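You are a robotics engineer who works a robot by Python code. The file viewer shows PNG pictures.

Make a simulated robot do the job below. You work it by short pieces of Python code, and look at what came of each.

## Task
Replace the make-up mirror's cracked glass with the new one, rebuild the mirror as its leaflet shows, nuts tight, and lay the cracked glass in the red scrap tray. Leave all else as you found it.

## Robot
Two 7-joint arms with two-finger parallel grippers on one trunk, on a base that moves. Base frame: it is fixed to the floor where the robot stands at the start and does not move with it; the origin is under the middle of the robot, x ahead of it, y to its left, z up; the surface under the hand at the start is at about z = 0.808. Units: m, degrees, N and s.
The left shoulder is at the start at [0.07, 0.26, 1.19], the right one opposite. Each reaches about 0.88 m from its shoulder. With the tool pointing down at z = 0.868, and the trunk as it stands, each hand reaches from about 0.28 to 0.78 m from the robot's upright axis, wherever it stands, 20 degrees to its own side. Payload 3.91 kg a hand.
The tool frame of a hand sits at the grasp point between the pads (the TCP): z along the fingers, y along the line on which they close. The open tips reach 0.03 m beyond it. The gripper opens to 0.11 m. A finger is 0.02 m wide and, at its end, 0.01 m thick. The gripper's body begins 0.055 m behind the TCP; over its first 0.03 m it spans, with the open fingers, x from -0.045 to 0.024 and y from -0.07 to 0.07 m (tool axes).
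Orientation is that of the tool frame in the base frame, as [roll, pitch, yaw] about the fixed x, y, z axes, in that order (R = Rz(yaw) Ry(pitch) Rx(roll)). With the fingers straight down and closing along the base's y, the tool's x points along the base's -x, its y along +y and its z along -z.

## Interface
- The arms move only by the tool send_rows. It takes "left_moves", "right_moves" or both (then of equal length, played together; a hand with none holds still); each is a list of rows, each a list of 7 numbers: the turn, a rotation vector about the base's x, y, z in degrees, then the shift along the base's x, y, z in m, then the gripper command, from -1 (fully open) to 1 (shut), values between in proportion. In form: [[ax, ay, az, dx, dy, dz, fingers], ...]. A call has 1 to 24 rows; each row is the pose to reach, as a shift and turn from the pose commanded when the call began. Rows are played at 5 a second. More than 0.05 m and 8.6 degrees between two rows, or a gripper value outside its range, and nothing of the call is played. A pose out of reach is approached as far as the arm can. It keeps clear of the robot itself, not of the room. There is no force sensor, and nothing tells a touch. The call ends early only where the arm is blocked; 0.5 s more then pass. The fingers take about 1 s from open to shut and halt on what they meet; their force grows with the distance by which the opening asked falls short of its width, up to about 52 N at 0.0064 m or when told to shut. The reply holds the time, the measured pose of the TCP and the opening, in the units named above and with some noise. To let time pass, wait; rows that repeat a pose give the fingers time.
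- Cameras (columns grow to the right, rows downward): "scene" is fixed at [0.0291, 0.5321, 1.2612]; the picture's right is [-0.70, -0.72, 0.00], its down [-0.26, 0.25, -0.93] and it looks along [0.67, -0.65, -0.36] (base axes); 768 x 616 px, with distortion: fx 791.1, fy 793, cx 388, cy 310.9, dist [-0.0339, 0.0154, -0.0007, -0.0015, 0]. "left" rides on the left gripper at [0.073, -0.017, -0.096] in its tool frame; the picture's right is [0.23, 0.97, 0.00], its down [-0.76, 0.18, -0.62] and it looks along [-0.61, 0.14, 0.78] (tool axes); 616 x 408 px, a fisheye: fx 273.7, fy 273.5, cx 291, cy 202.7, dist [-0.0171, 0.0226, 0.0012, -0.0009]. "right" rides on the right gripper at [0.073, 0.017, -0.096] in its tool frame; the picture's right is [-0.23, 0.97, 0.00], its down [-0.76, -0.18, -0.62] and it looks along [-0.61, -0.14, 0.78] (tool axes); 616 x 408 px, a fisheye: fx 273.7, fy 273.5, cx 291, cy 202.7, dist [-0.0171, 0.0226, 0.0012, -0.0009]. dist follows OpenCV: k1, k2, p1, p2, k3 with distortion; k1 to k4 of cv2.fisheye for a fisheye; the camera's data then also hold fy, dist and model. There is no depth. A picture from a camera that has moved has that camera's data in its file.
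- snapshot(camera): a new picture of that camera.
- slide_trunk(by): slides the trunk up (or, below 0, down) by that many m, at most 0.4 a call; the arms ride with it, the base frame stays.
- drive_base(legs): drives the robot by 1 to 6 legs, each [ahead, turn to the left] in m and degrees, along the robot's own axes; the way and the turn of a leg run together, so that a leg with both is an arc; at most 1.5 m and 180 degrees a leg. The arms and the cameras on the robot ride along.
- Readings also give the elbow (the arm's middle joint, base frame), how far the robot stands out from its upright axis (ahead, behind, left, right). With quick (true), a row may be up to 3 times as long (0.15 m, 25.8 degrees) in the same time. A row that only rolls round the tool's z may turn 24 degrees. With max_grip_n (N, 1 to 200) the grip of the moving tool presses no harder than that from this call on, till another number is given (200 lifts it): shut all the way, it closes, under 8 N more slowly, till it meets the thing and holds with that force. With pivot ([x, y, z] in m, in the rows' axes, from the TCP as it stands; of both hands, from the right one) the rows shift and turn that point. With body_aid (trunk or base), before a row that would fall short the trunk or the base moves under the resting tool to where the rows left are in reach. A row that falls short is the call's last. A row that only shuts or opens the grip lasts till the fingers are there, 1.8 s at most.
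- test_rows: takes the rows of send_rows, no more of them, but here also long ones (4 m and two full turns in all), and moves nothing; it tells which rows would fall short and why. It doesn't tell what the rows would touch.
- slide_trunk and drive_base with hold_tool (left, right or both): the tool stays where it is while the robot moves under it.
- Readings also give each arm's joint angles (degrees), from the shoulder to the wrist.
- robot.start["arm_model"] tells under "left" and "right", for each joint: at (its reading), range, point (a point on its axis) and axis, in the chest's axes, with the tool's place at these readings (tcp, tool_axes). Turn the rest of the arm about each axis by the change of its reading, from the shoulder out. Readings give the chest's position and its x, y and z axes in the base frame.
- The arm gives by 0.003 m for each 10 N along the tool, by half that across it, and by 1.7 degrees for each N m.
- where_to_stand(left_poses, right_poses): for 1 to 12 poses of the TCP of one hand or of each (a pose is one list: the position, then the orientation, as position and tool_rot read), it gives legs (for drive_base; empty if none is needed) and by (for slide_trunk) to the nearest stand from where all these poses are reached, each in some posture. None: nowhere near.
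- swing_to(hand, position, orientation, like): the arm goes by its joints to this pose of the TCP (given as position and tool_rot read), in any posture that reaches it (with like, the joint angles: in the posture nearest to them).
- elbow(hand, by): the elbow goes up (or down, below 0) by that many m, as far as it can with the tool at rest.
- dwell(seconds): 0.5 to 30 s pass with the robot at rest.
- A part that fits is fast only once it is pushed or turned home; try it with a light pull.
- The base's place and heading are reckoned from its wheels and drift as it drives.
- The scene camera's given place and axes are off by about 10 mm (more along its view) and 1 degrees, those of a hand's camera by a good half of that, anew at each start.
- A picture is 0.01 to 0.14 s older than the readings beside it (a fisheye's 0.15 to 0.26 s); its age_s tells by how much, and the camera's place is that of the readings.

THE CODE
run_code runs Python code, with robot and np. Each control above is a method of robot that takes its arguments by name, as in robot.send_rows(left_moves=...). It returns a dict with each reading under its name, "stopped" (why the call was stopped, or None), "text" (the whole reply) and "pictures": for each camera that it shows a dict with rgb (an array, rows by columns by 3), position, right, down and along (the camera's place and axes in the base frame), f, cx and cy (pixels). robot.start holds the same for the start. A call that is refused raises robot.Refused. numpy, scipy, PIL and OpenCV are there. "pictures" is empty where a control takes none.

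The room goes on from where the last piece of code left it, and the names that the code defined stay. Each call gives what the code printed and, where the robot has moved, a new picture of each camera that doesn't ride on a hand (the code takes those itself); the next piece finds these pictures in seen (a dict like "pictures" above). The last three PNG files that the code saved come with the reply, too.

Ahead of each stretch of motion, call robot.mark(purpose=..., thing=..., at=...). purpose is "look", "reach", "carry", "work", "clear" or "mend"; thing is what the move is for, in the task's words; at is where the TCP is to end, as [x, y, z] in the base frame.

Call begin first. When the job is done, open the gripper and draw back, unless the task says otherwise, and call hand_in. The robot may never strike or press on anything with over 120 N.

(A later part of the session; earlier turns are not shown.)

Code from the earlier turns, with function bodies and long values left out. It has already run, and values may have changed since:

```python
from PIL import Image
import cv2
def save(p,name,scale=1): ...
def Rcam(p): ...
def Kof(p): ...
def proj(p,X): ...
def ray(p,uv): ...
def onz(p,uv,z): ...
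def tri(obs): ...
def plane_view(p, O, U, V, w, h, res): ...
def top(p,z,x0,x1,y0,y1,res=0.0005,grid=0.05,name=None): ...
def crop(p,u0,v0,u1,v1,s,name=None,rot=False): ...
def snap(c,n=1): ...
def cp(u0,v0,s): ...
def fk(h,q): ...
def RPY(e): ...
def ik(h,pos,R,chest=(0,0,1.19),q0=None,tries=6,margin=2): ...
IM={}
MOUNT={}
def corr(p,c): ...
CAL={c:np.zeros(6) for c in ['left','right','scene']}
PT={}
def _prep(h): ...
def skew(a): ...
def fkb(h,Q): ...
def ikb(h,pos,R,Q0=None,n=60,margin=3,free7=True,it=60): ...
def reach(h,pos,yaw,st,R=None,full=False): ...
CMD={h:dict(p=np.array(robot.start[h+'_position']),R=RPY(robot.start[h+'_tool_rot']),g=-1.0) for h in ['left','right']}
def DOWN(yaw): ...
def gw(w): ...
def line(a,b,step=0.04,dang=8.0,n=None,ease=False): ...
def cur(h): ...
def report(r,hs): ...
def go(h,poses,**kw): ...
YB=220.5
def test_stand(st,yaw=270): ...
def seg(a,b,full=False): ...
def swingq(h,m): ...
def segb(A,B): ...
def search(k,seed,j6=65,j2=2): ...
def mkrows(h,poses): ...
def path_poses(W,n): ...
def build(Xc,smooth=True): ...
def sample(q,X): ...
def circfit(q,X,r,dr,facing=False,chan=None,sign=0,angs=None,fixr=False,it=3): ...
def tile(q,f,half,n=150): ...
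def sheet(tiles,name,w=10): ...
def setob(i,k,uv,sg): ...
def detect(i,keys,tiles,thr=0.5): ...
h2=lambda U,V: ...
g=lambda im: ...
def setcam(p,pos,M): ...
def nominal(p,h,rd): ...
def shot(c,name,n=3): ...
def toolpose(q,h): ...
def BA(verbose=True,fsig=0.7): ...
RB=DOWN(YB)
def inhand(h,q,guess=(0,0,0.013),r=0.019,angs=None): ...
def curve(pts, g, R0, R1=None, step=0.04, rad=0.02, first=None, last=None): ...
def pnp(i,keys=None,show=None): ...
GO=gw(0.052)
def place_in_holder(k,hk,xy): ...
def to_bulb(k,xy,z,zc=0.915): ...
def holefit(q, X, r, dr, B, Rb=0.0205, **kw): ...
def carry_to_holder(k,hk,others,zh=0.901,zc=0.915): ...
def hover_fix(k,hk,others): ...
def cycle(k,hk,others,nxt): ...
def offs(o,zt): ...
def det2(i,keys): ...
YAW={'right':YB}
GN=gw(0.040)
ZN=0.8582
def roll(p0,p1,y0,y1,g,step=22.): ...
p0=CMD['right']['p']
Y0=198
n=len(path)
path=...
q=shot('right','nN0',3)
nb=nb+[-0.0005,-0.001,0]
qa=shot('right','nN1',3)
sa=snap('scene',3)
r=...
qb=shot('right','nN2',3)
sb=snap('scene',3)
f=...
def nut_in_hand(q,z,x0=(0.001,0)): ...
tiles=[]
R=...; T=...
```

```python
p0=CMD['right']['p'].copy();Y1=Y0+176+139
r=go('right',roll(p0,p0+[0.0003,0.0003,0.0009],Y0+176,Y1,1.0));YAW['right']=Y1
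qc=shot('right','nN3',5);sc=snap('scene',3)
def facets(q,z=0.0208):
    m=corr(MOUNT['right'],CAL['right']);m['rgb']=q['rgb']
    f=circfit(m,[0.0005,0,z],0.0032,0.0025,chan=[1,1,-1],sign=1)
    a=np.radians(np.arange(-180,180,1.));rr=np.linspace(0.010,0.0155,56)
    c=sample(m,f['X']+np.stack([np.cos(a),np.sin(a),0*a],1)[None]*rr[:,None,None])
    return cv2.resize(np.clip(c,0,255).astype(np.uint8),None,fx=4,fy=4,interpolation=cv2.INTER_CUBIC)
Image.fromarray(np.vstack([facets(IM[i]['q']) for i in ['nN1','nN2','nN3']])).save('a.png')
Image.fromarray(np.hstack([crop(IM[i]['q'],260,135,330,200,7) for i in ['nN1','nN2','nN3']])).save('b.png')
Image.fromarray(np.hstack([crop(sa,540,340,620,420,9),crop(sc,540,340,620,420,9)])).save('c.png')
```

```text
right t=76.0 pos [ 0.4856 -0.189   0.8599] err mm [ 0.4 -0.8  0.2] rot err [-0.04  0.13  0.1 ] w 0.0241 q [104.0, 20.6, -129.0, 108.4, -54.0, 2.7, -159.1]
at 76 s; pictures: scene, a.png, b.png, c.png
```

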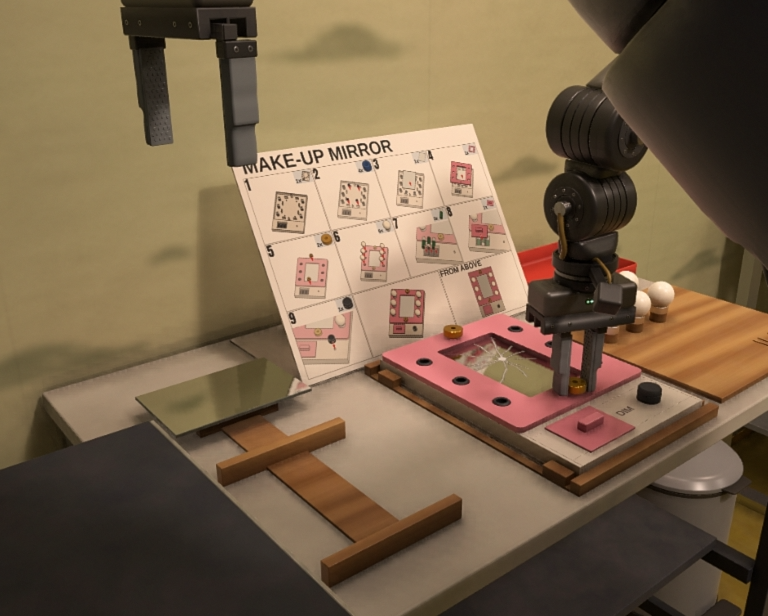

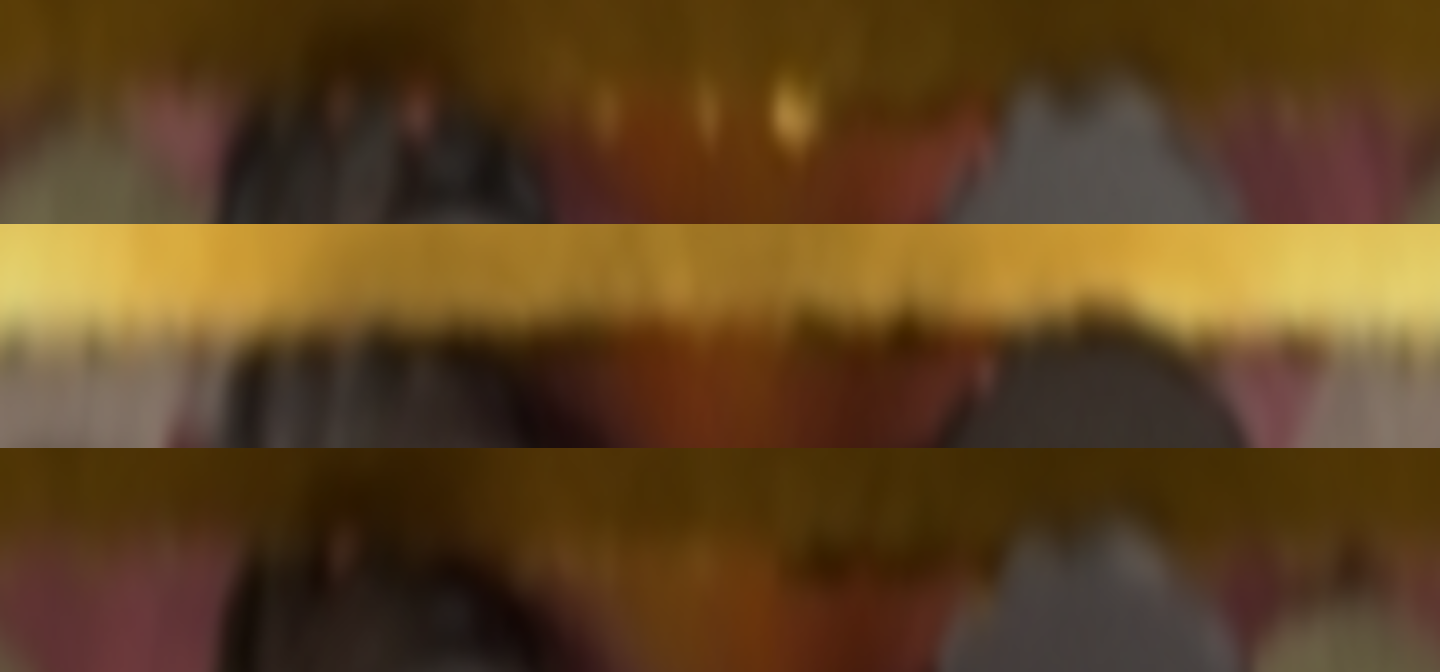

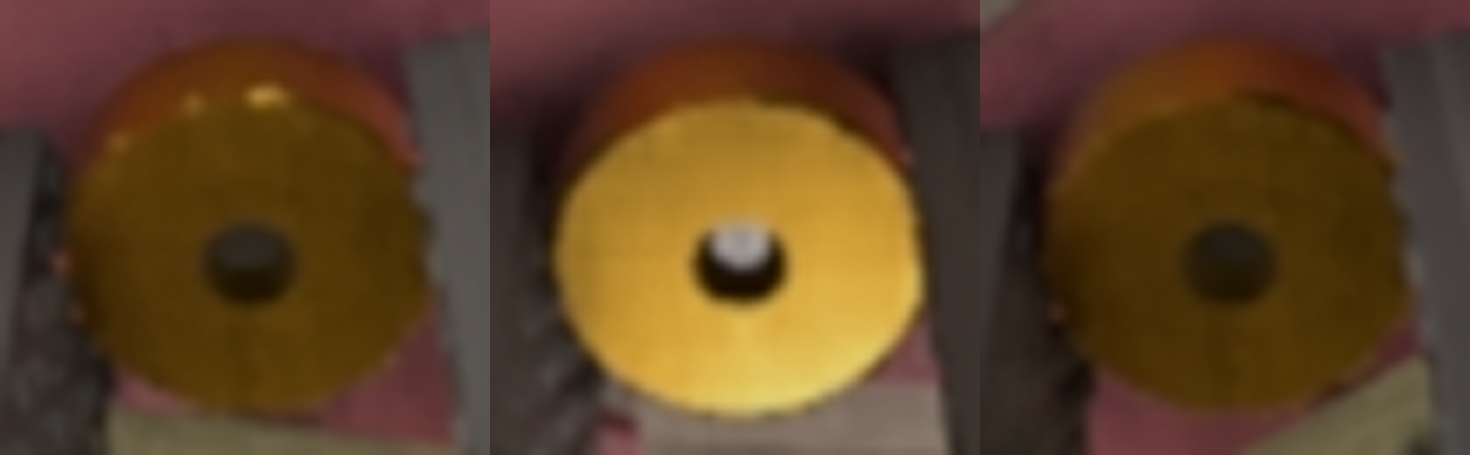

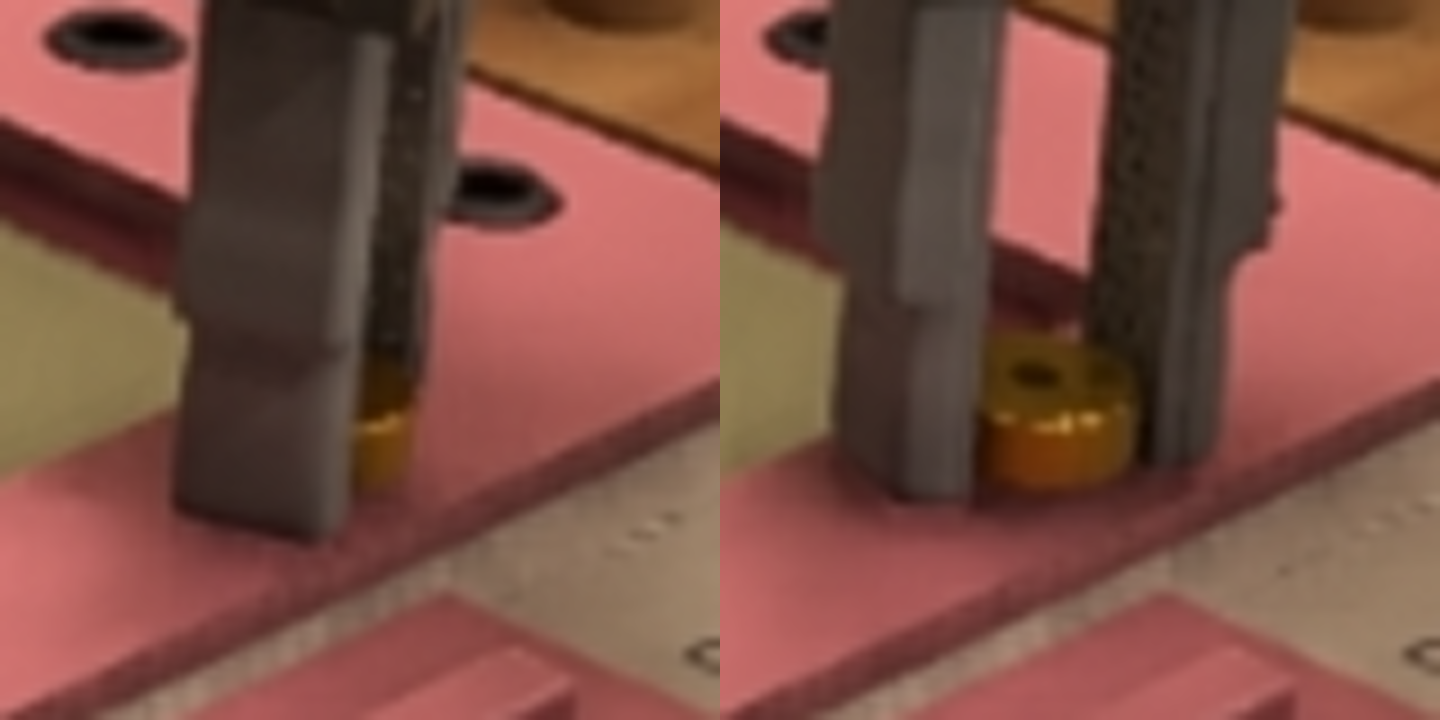

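```python
qs=IM['scene0']['q']
def scene_nut(s_,X):
    q=dict(qs);q['rgb']=s_['rgb']
    uv=proj(q,X)[0];u0,v0=int(uv[0])-7,int(uv[1])-7
    g=cv2.resize(s_['rgb'][v0:v0+15,u0:u0+15].astype(np.float32)@np.array([1,1,0.],np.float32),None,fx=10,fy=10,interpolation=cv2.INTER_CUBIC)
    resp=cv2.GaussianBlur(g,(0,0),sigmaX=16,sigmaY=9)-cv2.GaussianBlur(g,(0,0),sigmaX=30,sigmaY=16)
    m=np.full_like(resp,1e9);m[30:110,45:105]=0;j,i=np.unravel_index((resp+m).argmin(),resp.shape)
    uv=(u0+(i+.5)/10-.5,v0+(j+.5)/10-.5);d=ray(q,uv)[0];t=((X-q['position'])[:2]@d[:2])/(d[:2]@d[:2])
    return np.round(uv,1),(q['position']+t*d).round(4)
print(scene_nut(IM['scene2']['p'],PT['nutN']),scene_nut(sc,PT['nutN']))
p1=CMD['right']['p'].copy()
r=go('right',[(p1+[0,0,0.002],DOWN(Y1),1.0)])
qd=shot('right','nN4',3);sd=snap('scene',3);print(scene_nut(sd,PT['nutN']+[0,0,0.002]))
Image.fromarray(np.hstack([crop(IM[i]['q'],260,135,330,200,10) for i in ['nN3','nN4']])).save('b.png')
Image.fromarray(np.hstack([crop(sc,540,340,620,420,9),crop(sd,540,340,620,420,9)])).save('c.png')
```

```text
(array([574.4, 382. ]), array([ 0.4849, -0.1878,  0.8385])) (array([574.4, 381.4]), array([ 0.485 , -0.1878,  0.8393]))
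right t=76.3 pos [ 0.4856 -0.189   0.8599] err mm [ 0.4 -0.8 -1.8] rot err [-0.04  0.13  0.1 ] w 0.0241 q [104.0, 20.7, -129.0, 108.5, -54.0, 2.7, -159.1] 
(array([574.4, 381.4]), array([ 0.485 , -0.1878,  0.8393]))
at 76 s; pictures: scene, b.png, c.png
```

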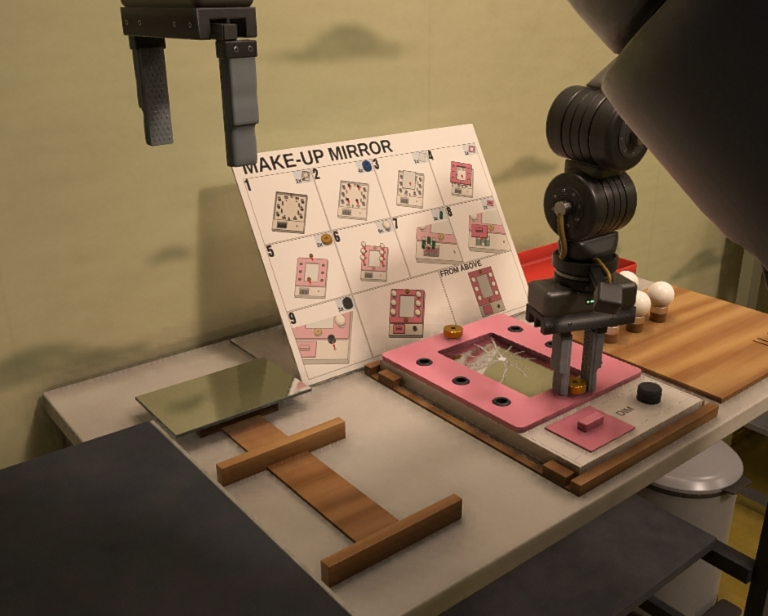

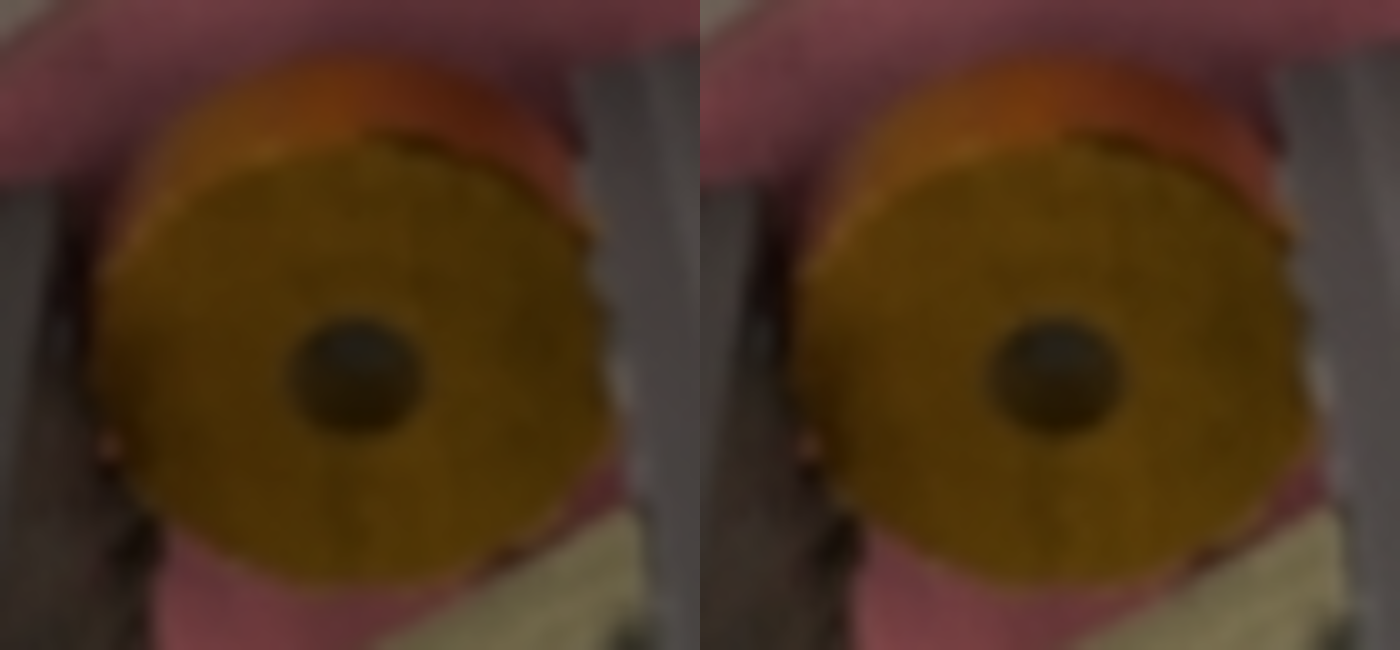

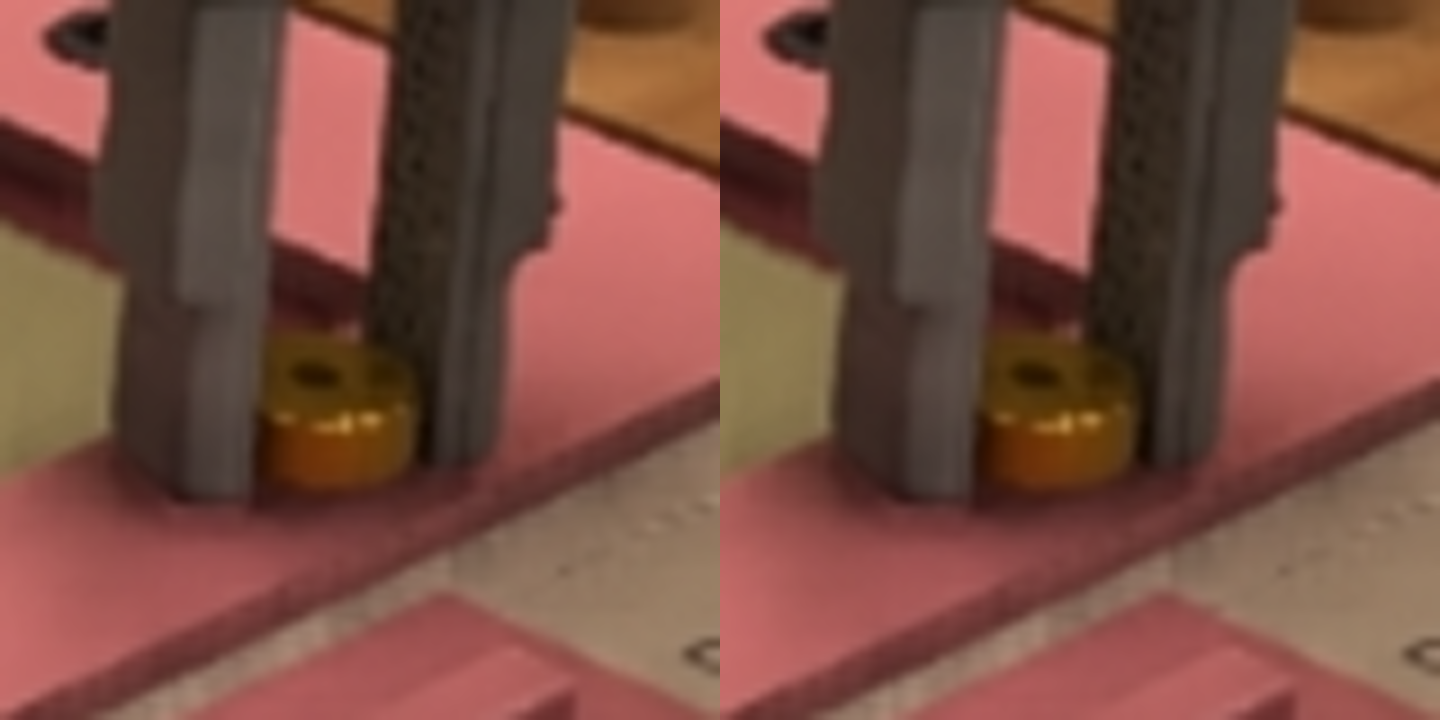

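```python
r=robot.dwell(seconds=0.5);report(r,['right']);sd=snap('scene',3);print(scene_nut(sd,PT['nutN']+[0,0,0.002]))
Image.fromarray(np.hstack([crop(sc,540,340,620,420,9),crop(sd,540,340,620,420,9)])).save('c.png')
```

```text
right t=76.8 pos [ 0.4856 -0.189   0.8599] err mm [ 0.4 -0.8 -1.8] rot err [-0.13  0.18  0.1 ] w 0.0241 q [104.0, 20.6, -129.0, 108.4, -54.0, 2.7, -159.1] 
(array([574.6, 381.4]), array([ 0.4849, -0.1878,  0.8393]))
at 77 s; pictures: scene, c.png
```

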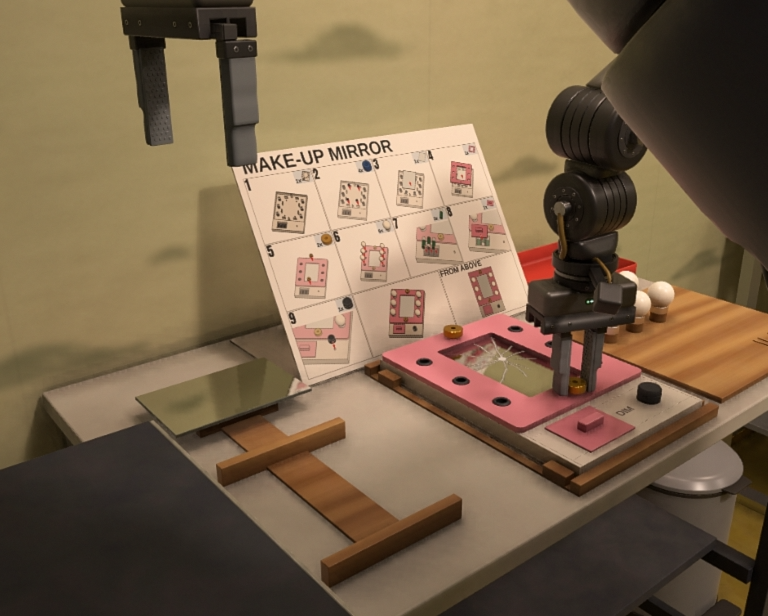

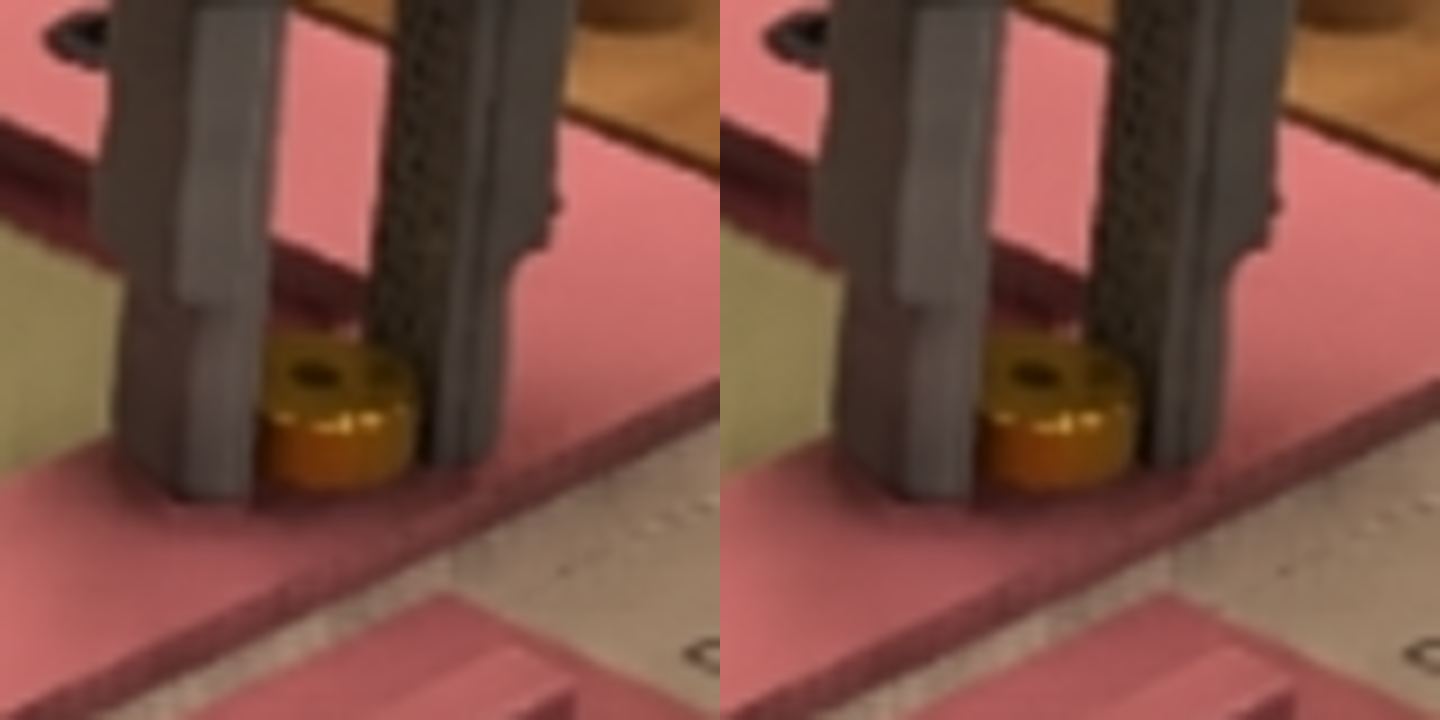

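```python
GN=gw(0.036)
def unscrew_stroke(c,zg,ya,yb,rise=0.0008,pull=0.002):
    p0,R0,_=cur('right');yc=YAW['right'];a=np.r_[c[:2],zg]
    go('right',[(np.r_[p0[:2],zg],R0,1.0),(np.r_[p0[:2],zg],R0,GN)]+roll(np.r_[p0[:2],zg],a,yc,ya,GN,23.8)+[(a,DOWN(ya),GN),(a,DOWN(ya),1.0)]);YAW['right']=ya
    rows=roll(a,a+[0,0,rise],ya,yb,1.0,23.8)
    rows=[(p+[0,0,pull*np.clip((i-len(rows)+5)/4,0,1)],R,g) for i,(p,R,g) in enumerate(rows)]
    r=go('right',rows);YAW['right']=yb
    s_=snap('scene',3);q=shot('right','tmpn',3);return s_,q
s_,q=unscrew_stroke([0.4851,-0.1880],ZN+0.0008,188,520)
print(scene_nut(s_,PT['nutN']+[0,0,0.003]))
Image.fromarray(np.hstack([crop(s_,540,340,620,420,9),crop(q,255,130,335,210,9)])).save('c.png')
```

```text
right t=81.2 pos [ 0.4865 -0.1884  0.8592] err mm [ 1.4 -0.4  0.2] rot err [-0.09 -0.11 -0.2 ] w 0.0245 q [93.6, 25.9, -110.3, 107.1, -71.3, -2.5, 162.4] 
right t=84.4 pos [ 0.4856 -0.1899  0.861 ] err mm [ 0.5 -1.9 -0.8] rot err [-0.25  0.2  -0.1 ] w 0.0245 q [104.0, 20.8, -128.7, 108.6, -54.4, 2.6, -165.9] 
(array([574.2, 380.6]), array([ 0.4853, -0.1875,  0.8402]))
at 84 s; pictures: scene, c.png
```

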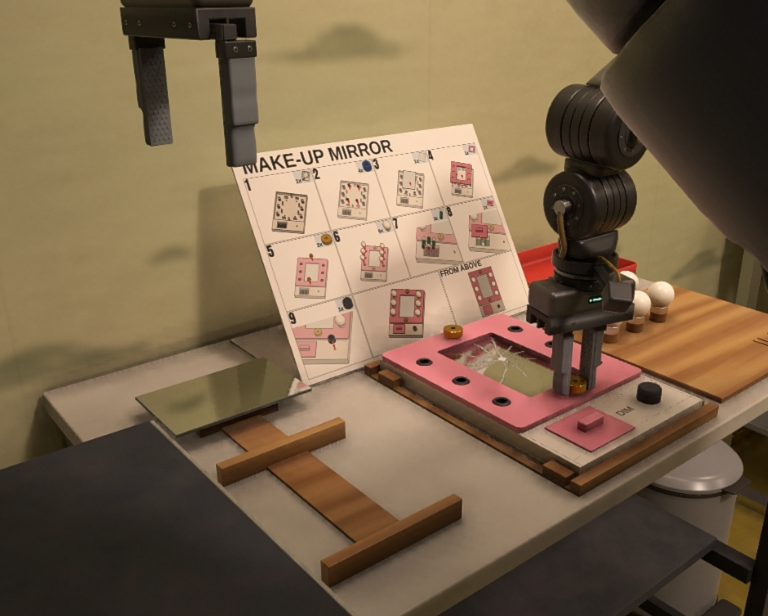

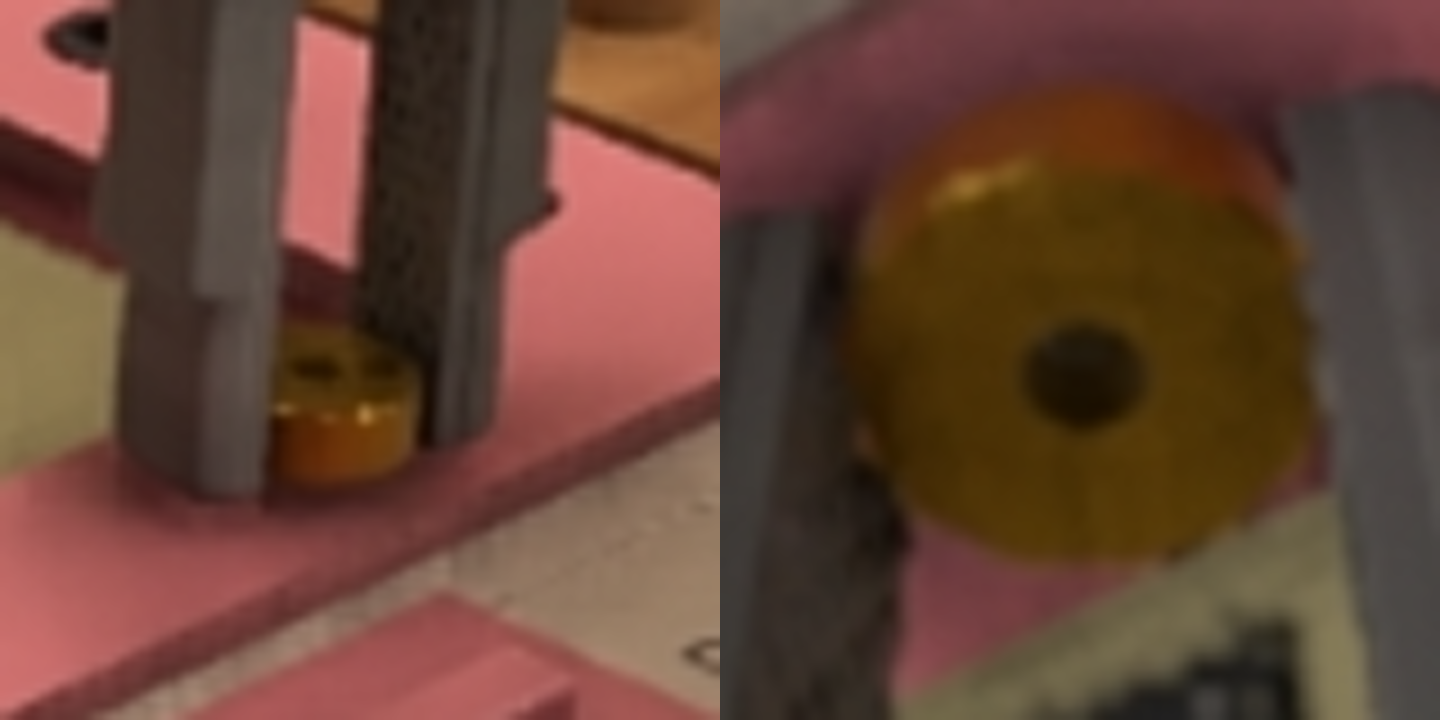

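```python
h0=0.8385;hs=[0.0008,0.0017];ims_=[]
for k in range(3):
    s_,q=unscrew_stroke([0.4851,-0.1880],ZN+hs[-1],188,520,rise=0.0009)
    uv,Xn=scene_nut(s_,PT['nutN']+[0,0,hs[-1]+0.002]);h=Xn[2]-h0;print('stroke',len(hs)+1,uv,Xn,'rise %.1f'%((h-hs[-1])*1000))
    ims_.append(np.vstack([crop(s_,550,345,610,405,7),crop(q,265,140,325,200,7)]))
    free=h-hs[-1]>0.0018;hs.append(h)
    if free: break
print(hs,free);Image.fromarray(np.hstack(ims_)).save('c.png')
```

```text
right t=88.8 pos [ 0.4852 -0.1879  0.861 ] err mm [0.1 0.1 1.1] rot err [-0.1  -0.01 -0.3 ] w 0.0249 q [92.3, 26.3, -108.5, 106.7, -72.7, -3.1, 161.8] 
right t=92.1 pos [ 0.4851 -0.1884  0.862 ] err mm [ 0.  -0.4 -0.8] rot err [-0.03  0.22  0.  ] w 0.0249 q [104.7, 20.2, -130.2, 108.6, -52.8, 3.0, -165.6] 
stroke 3 [574.  379.8] [ 0.4855 -0.1874  0.8411] rise 0.9
right t=96.8 pos [ 0.4857 -0.187   0.8627] err mm [0.6 1.  1.9] rot err [-0.13  0.18 -0.1 ] w 0.0248 q [94.1, 25.6, -111.4, 107.0, -70.4, -2.2, 162.3] 
right t=100.1 pos [ 0.486  -0.1899  0.8633] err mm [ 0.9 -1.9 -0.4] rot err [-0.06  0.13  0.1 ] w 0.0243 q [104.2, 20.7, -128.8, 108.6, -54.4, 2.7, -166.0] 
stroke 4 [574.2 379. ] [ 0.4855 -0.1875  0.8421] rise 1.0
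right t=104.6 pos [ 0.486  -0.189   0.8627] err mm [ 0.9 -1.   0.9] rot err [-0.  -0.  -0.1] w 0.0242 q [93.3, 26.2, -109.2, 107.1, -72.3, -2.3, 162.2] 
right t=107.8 pos [ 0.4859 -0.1884  0.8649] err mm [ 0.8 -0.4  0.2] rot err [-0.22 -0.03  0.1 ] w 0.0242 q [105.4, 19.9, -130.5, 108.9, -52.6, 3.1, -165.3] 
stroke 5 [573.8 377.6] [ 0.486  -0.1871  0.8438] rise 1.7
[0.0008, 0.0017, np.float64(0.0025999999999999357), np.float64(0.0035999999999999366), np.float64(0.005299999999999971)] False
at 108 s; pictures: scene, c.png
```

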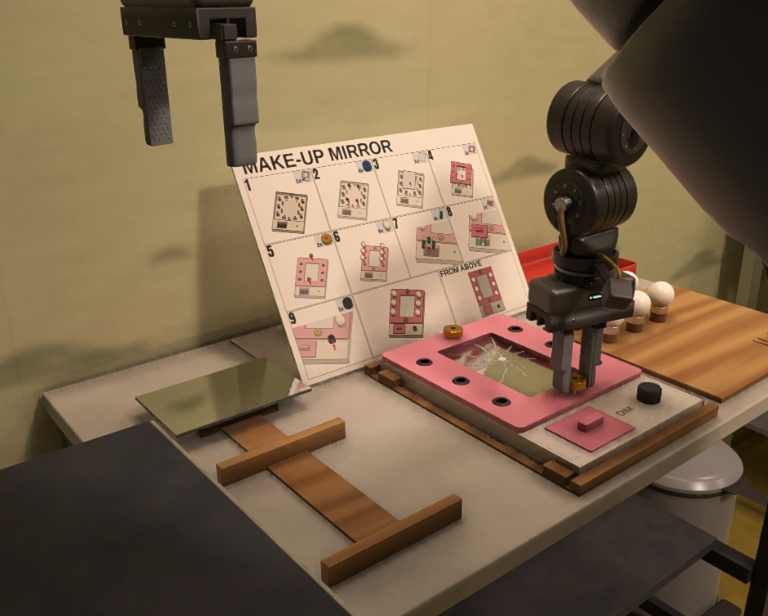

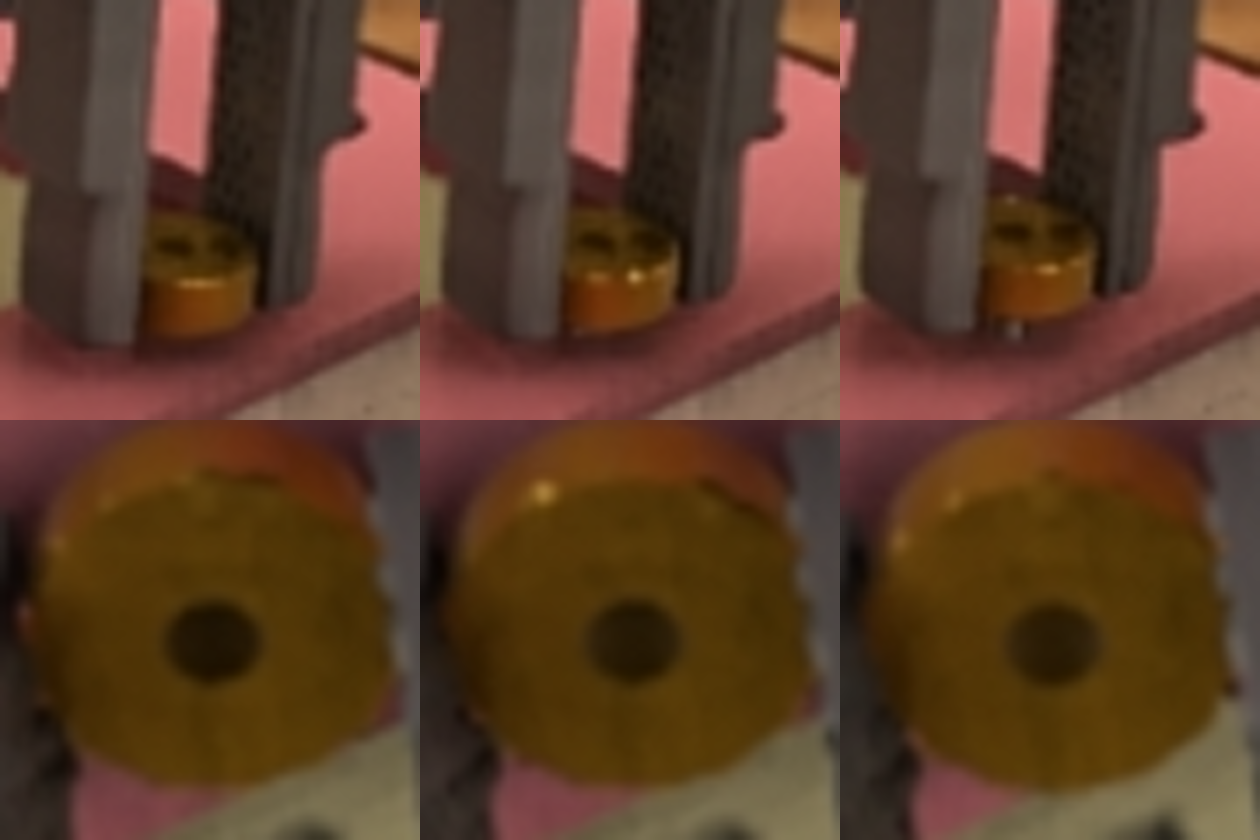

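```python
p1=CMD['right']['p'].copy()
r=go('right',[(p1+[0,0,0.0015],DOWN(520),1.0),(p1+[0,0,0.0025],DOWN(520),1.0)])
sd=snap('scene',3);print(scene_nut(sd,PT['nutN']+[0,0,0.008]))
Image.fromarray(np.hstack([crop(s_,540,340,620,420,9),crop(sd,540,340,620,420,9)])).save('c.png')
```

```text
right t=108.3 pos [ 0.4858 -0.189   0.8662] err mm [ 0.7 -1.  -1. ] rot err [-0.13 -0.06 -0.  ] w 0.0242 q [105.6, 20.1, -130.4, 109.1, -52.7, 3.1, -165.0] 
(array([573.8, 376.4]), array([ 0.486 , -0.1871,  0.8455]))
at 108 s; pictures: scene, c.png
```

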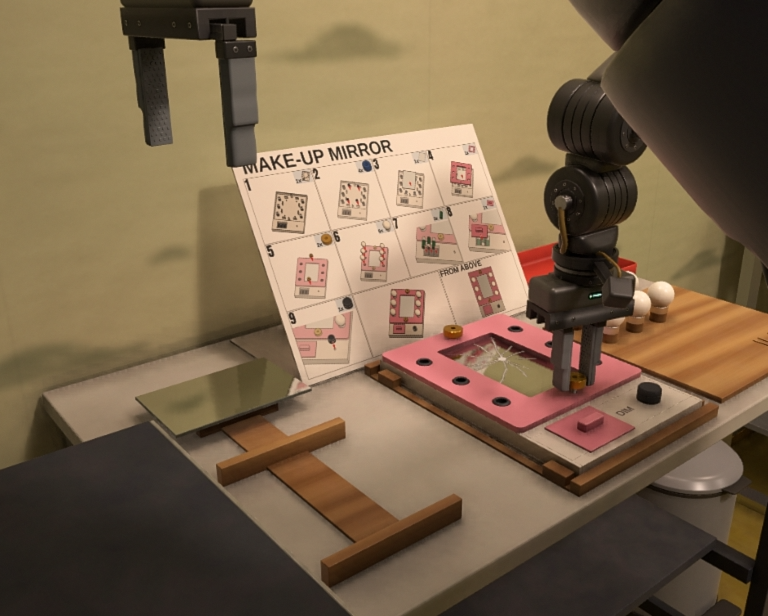

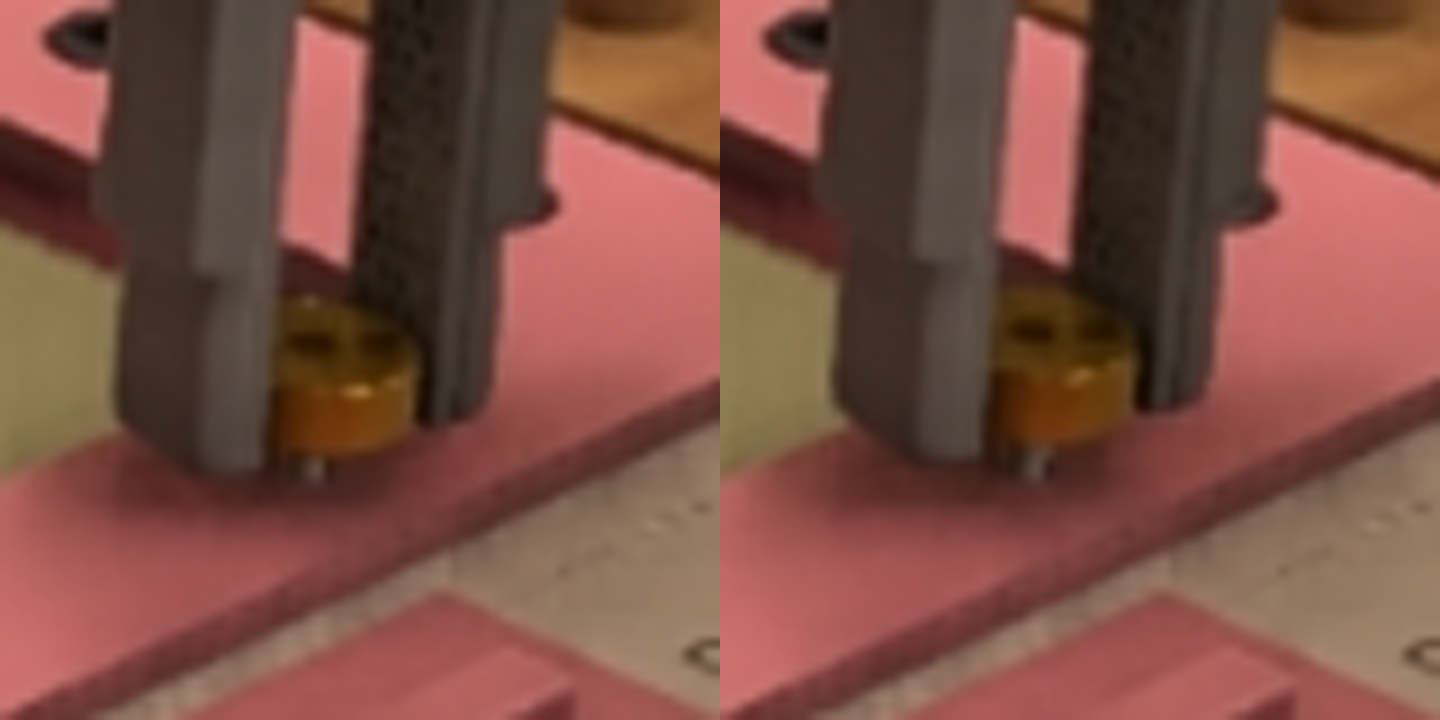

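```python
def with_yaw(path,y0,y1,lead=0,tail=1):
    n=len(path);return [(p,DOWN(y0+(y1-y0)*np.clip((i+1-lead)/(n-lead-tail),0,1)),g) for i,(p,R,g) in enumerate(path)]
NP={'N':np.array([0.462,-0.395]),'F':np.array([0.457,-0.455])}
p0=CMD['right']['p'].copy();e=np.r_[NP['N'],0.846]
path=[(p0+[0,0,0.008],None,1.0)]+curve([p0+[0,0,0.008],np.r_[p0[:2],0.892],np.r_[e[:2],0.885],e],1.0,DOWN(0),step=0.035,rad=0.012)
path=with_yaw(path,520,355,lead=1,tail=0);print(len(path),robot.test_rows(right_moves=mkrows('right',path))['text'])
robot.mark(purpose='carry',thing='nut',at=[*NP['N'],0.835])
r=go('right',path,quick=True);YAW['right']=355
q=shot('right','nutN_hov',3);sd=snap('scene',4)
uv=proj(qs,np.r_[NP['N'],0.82])[0].astype(int);print(uv)
Image.fromarray(np.hstack([crop(sd,uv[0]-35,uv[1]-35,uv[0]+35,uv[1]+35,10),crop(q,260,130,330,200,10)])).save('c.png');save(q,'a.png',2)
```

```text
10 every row is in reach
right t=111.4 pos [ 0.4622 -0.3965  0.846 ] err mm [ 0.2 -1.5  0. ] rot err [ 0.2  -0.02  0.3 ] w 0.0242 q [98.8, 53.7, -121.4, 108.2, -65.2, -2.3, -32.7] 
[680 349]
at 111 s; pictures: scene, c.png, a.png
```

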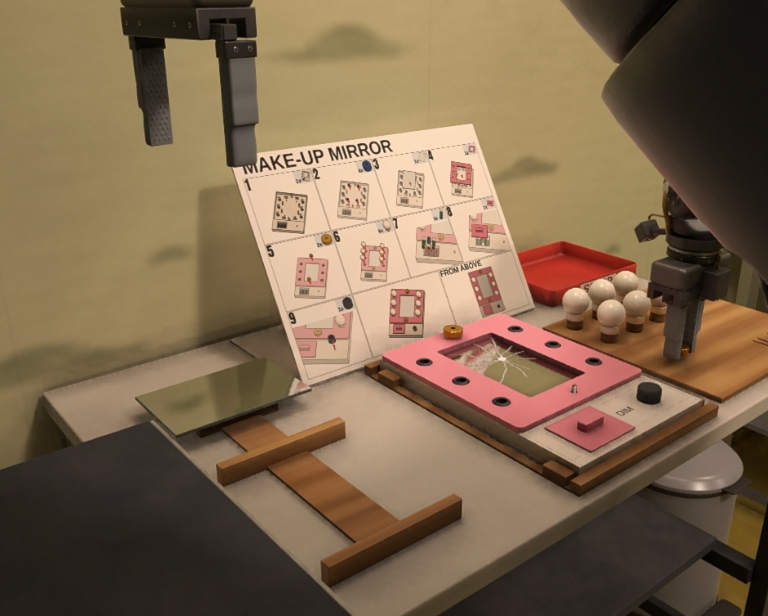

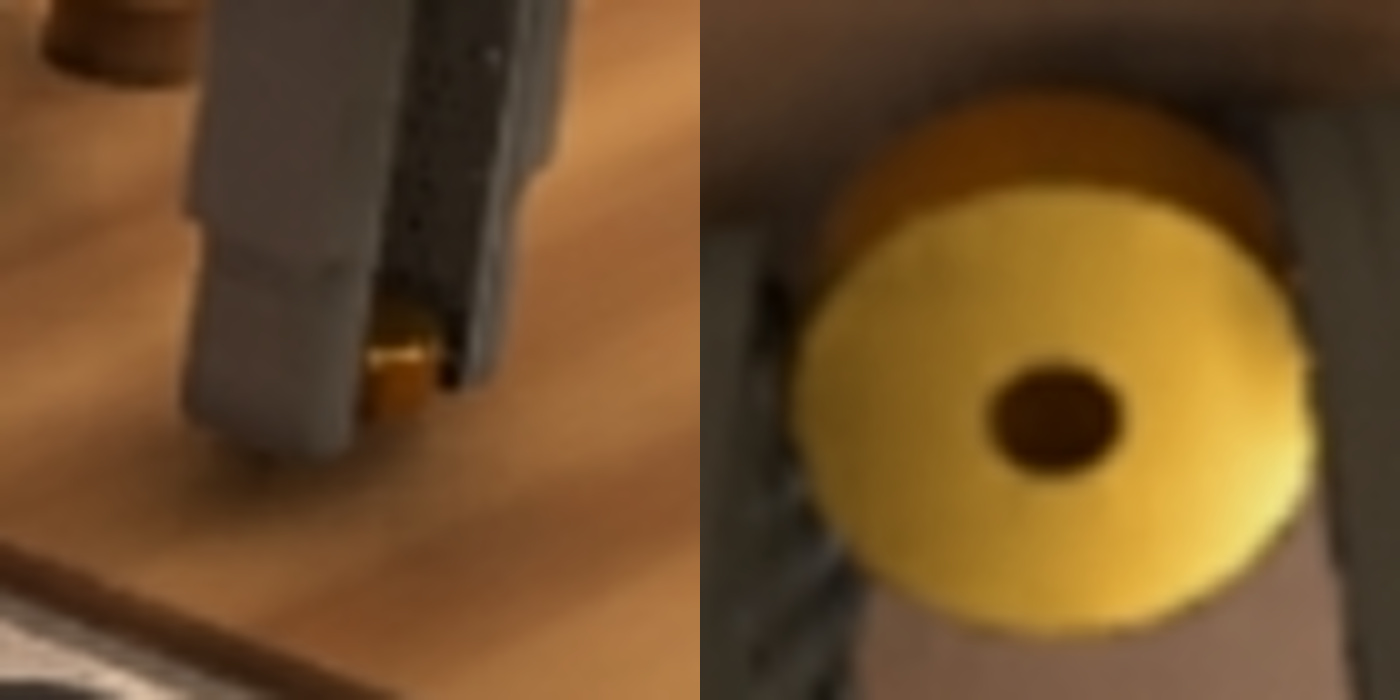

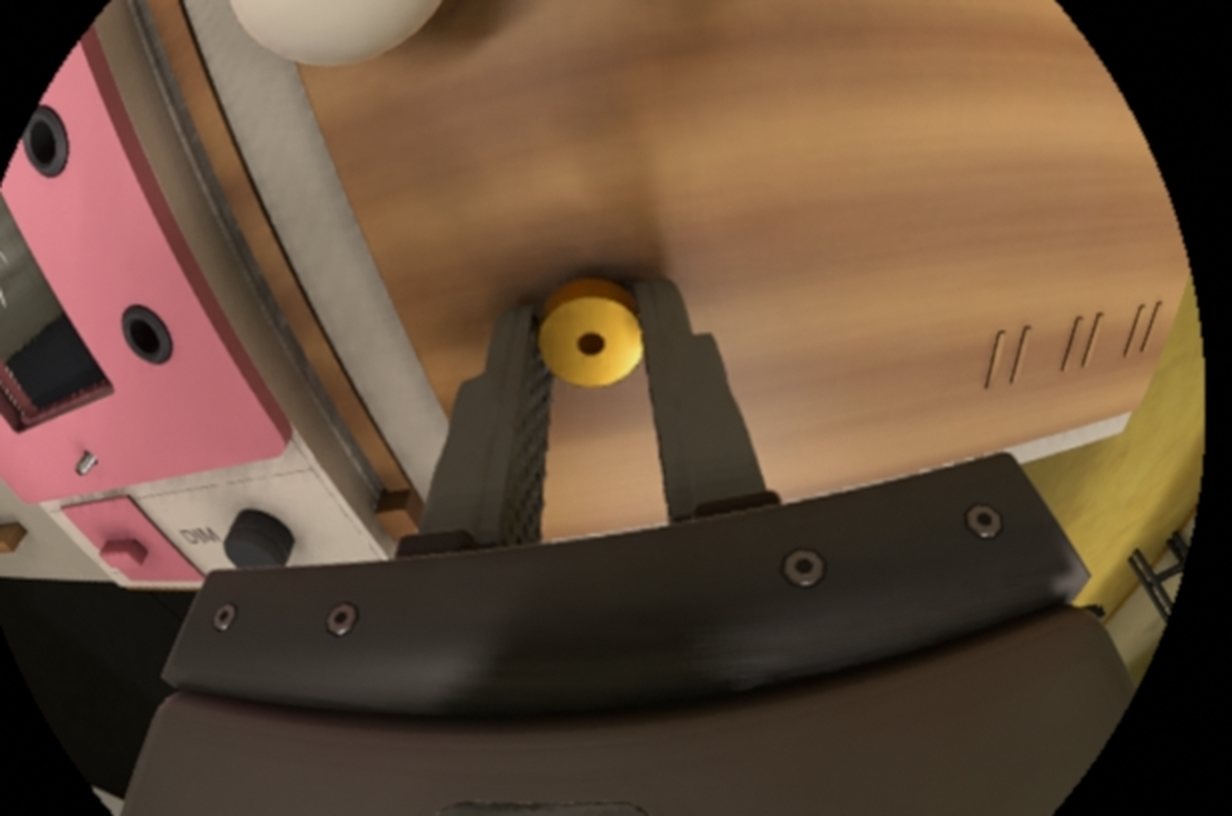

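```python
def set_nut(k,yaw):
    e=np.r_[NP[k],0.8348];R=DOWN(yaw)
    go('right',[(e+[0,0,0.004],R,1.0),(e,R,1.0),(e,R,1.0),(e,R,GN)])
    q=shot('right','park'+k,3);tiles.clear();print('nut in hand frame after release',nut_in_hand(q,0.0208));return q
q=set_nut('N',355)
fb=np.r_[PT['nutF'][:2],ZN];p0=CMD['right']['p'].copy();YF=150
path=[(p0+[0,0,0.015],None,GN)]+curve([p0+[0,0,0.015],np.r_[p0[:2],0.895],[0.50,-0.30,0.905],np.r_[fb[:2],0.90],fb+[0,0,0.012]],GN,DOWN(0),step=0.045,rad=0.012)+[(fb+[0,0,0.003],None,GN),(fb,None,GN)]
path=with_yaw(path,355,YF,lead=1,tail=2)
print(len(path),np.array([p for p,_,_ in path]).round(3).tolist())
t=robot.test_rows(right_moves=mkrows('right',path[::2]+[path[-1]]+roll(fb,fb,YF,YF+330,GN,45)))['text'];print(t)
crop(q,235,110,355,230,6,'a.png')
```

```text
right t=112.7 pos [ 0.464  -0.3922  0.8377] err mm [2.  2.8 2.9] rot err [-0.01 -0.1   0.  ] w 0.0357 q [97.5, 53.0, -121.4, 107.4, -64.4, -3.1, -32.6] 
nut in hand frame after release (array([0.0002, 0.0015, 0.0208]), np.float64(3.06), np.float64(1.0), array([0.0006, 0.0015, 0.0208]))
14 [[0.462, -0.395, 0.85], [0.462, -0.395, 0.877], [0.469, -0.379, 0.896], [0.481, -0.348, 0.9], [0.494, -0.314, 0.904], [0.523, -0.288, 0.904], [0.56, -0.27, 0.903], [0.595, -0.251, 0.902], [0.628, -0.235, 0.902], [0.658, -0.22, 0.901], [0.684, -0.207, 0.896], [0.688, -0.204, 0.87], [0.688, -0.204, 0.861], [0.688, -0.204, 0.858]]
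every row is in reach
at 113 s; pictures: scene, a.png
```

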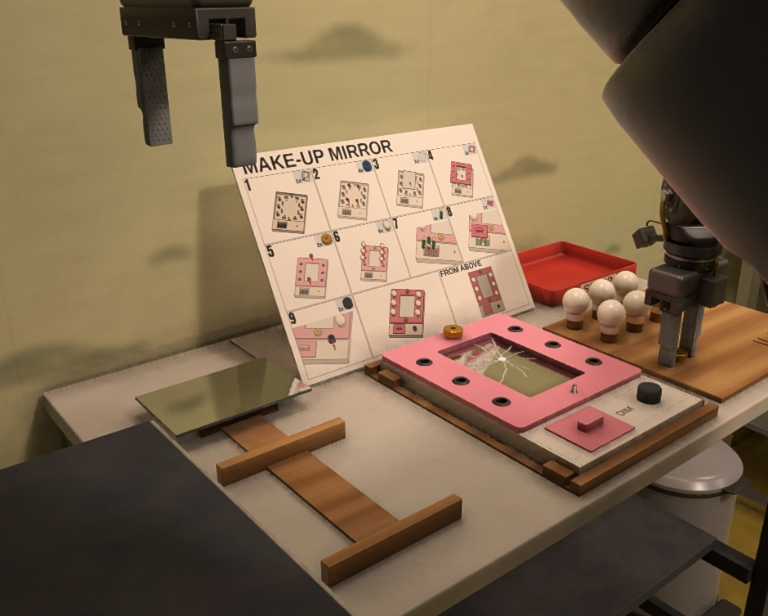

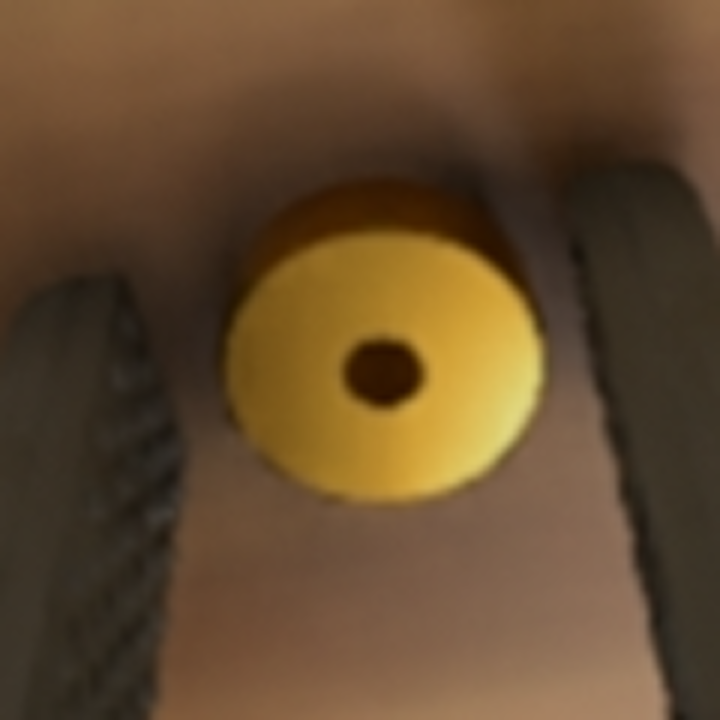

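```python
for i in ['nutN_hov','parkN']:
    rd=IM[i]['rd'];p,R,_,_=fkb('right',np.array([rd['right_joint angles']]));A=np.array(rd['chest axes']).T
    tiles=[]
    for k,f in det2(i,['SR1','SR2']).items(): setob(i,k,f['uv'],0.3); print(k,f['inl'],f['r'])
    T,R_,e=pnp(i);print(i,'fk',(A@p[0]+rd['chest position']).round(4),'chest',rd['chest position'],'pnp',T.round(4),e,'read',rd['right_position'])
def planez(i1,i2,box,zs,res=0.0004):
    out=[]
    for z in zs:
        a,b=[cv2.cvtColor(top(IM[i]['q'],z,*box,res=res,grid=0),cv2.COLOR_RGB2GRAY).astype(np.float32) for i in (i1,i2)]
        a,b=[cv2.GaussianBlur(x,(0,0),1.5)-cv2.GaussianBlur(x,(0,0),8) for x in (a,b)]
        out.append(round(float(np.corrcoef(a.ravel(),b.ravel())[0,1]),2))
    return dict(zip(np.round(zs,4).tolist(),out))
print(planez('parkN','right0',(0.385,0.43,-0.63,-0.51),np.arange(0.799,0.811,0.001)))
print(planez('nutN_hov','right0',(0.385,0.43,-0.63,-0.51),np.arange(0.799,0.811,0.001)))
print(planez('right3','nutN_hov',(0.47,0.53,-0.58,-0.44),np.arange(0.799,0.811,0.001)))
```

```text
SR1 0.9722222222222222 0.010449882820061927
SR2 0.19444444444444445 0.009082390498756579
nutN_hov fk [ 0.4627 -0.3964  0.8454] chest [0.0008, -0.0005, 1.1894] pnp [ 0.4641 -0.3933  0.8438] 3.4713119921599858 read [0.4622, -0.3965, 0.846]
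SR1 0.9166666666666666 0.010512113541872543
SR2 0.5833333333333334 0.010471256062025196
parkN fk [ 0.4641 -0.3941  0.8393] chest [0.0003, -0.0002, 1.1915] pnp [ 0.4657 -0.3922  0.8381] 1.1788743954618135 read [0.464, -0.3922, 0.8377]
{0.799: -0.09, 0.8: -0.15, 0.801: -0.22, 0.802: -0.3, 0.803: -0.32, 0.804: -0.17, 0.805: 0.16, 0.806: 0.57, 0.807: 0.8, 0.808: 0.7, 0.809: 0.34, 0.81: -0.01, 0.811: -0.19}
{0.799: 0.49, 0.8: 0.64, 0.801: 0.6, 0.802: 0.37, 0.803: 0.07, 0.804: -0.17, 0.805: -0.28, 0.806: -0.27, 0.807: -0.21, 0.808: -0.15, 0.809: -0.11, 0.81: -0.06, 0.811: 0.01}
{0.799: -0.05, 0.8: -0.05, 0.801: -0.04, 0.802: -0.03, 0.803: -0.03, 0.804: -0.02, 0.805: -0.02, 0.806: -0.02, 0.807: -0.02, 0.808: -0.02, 0.809: -0.02, 0.81: -0.02, 0.811: -0.01}
at 113 s; pictures: none, as the robot has not moved
```

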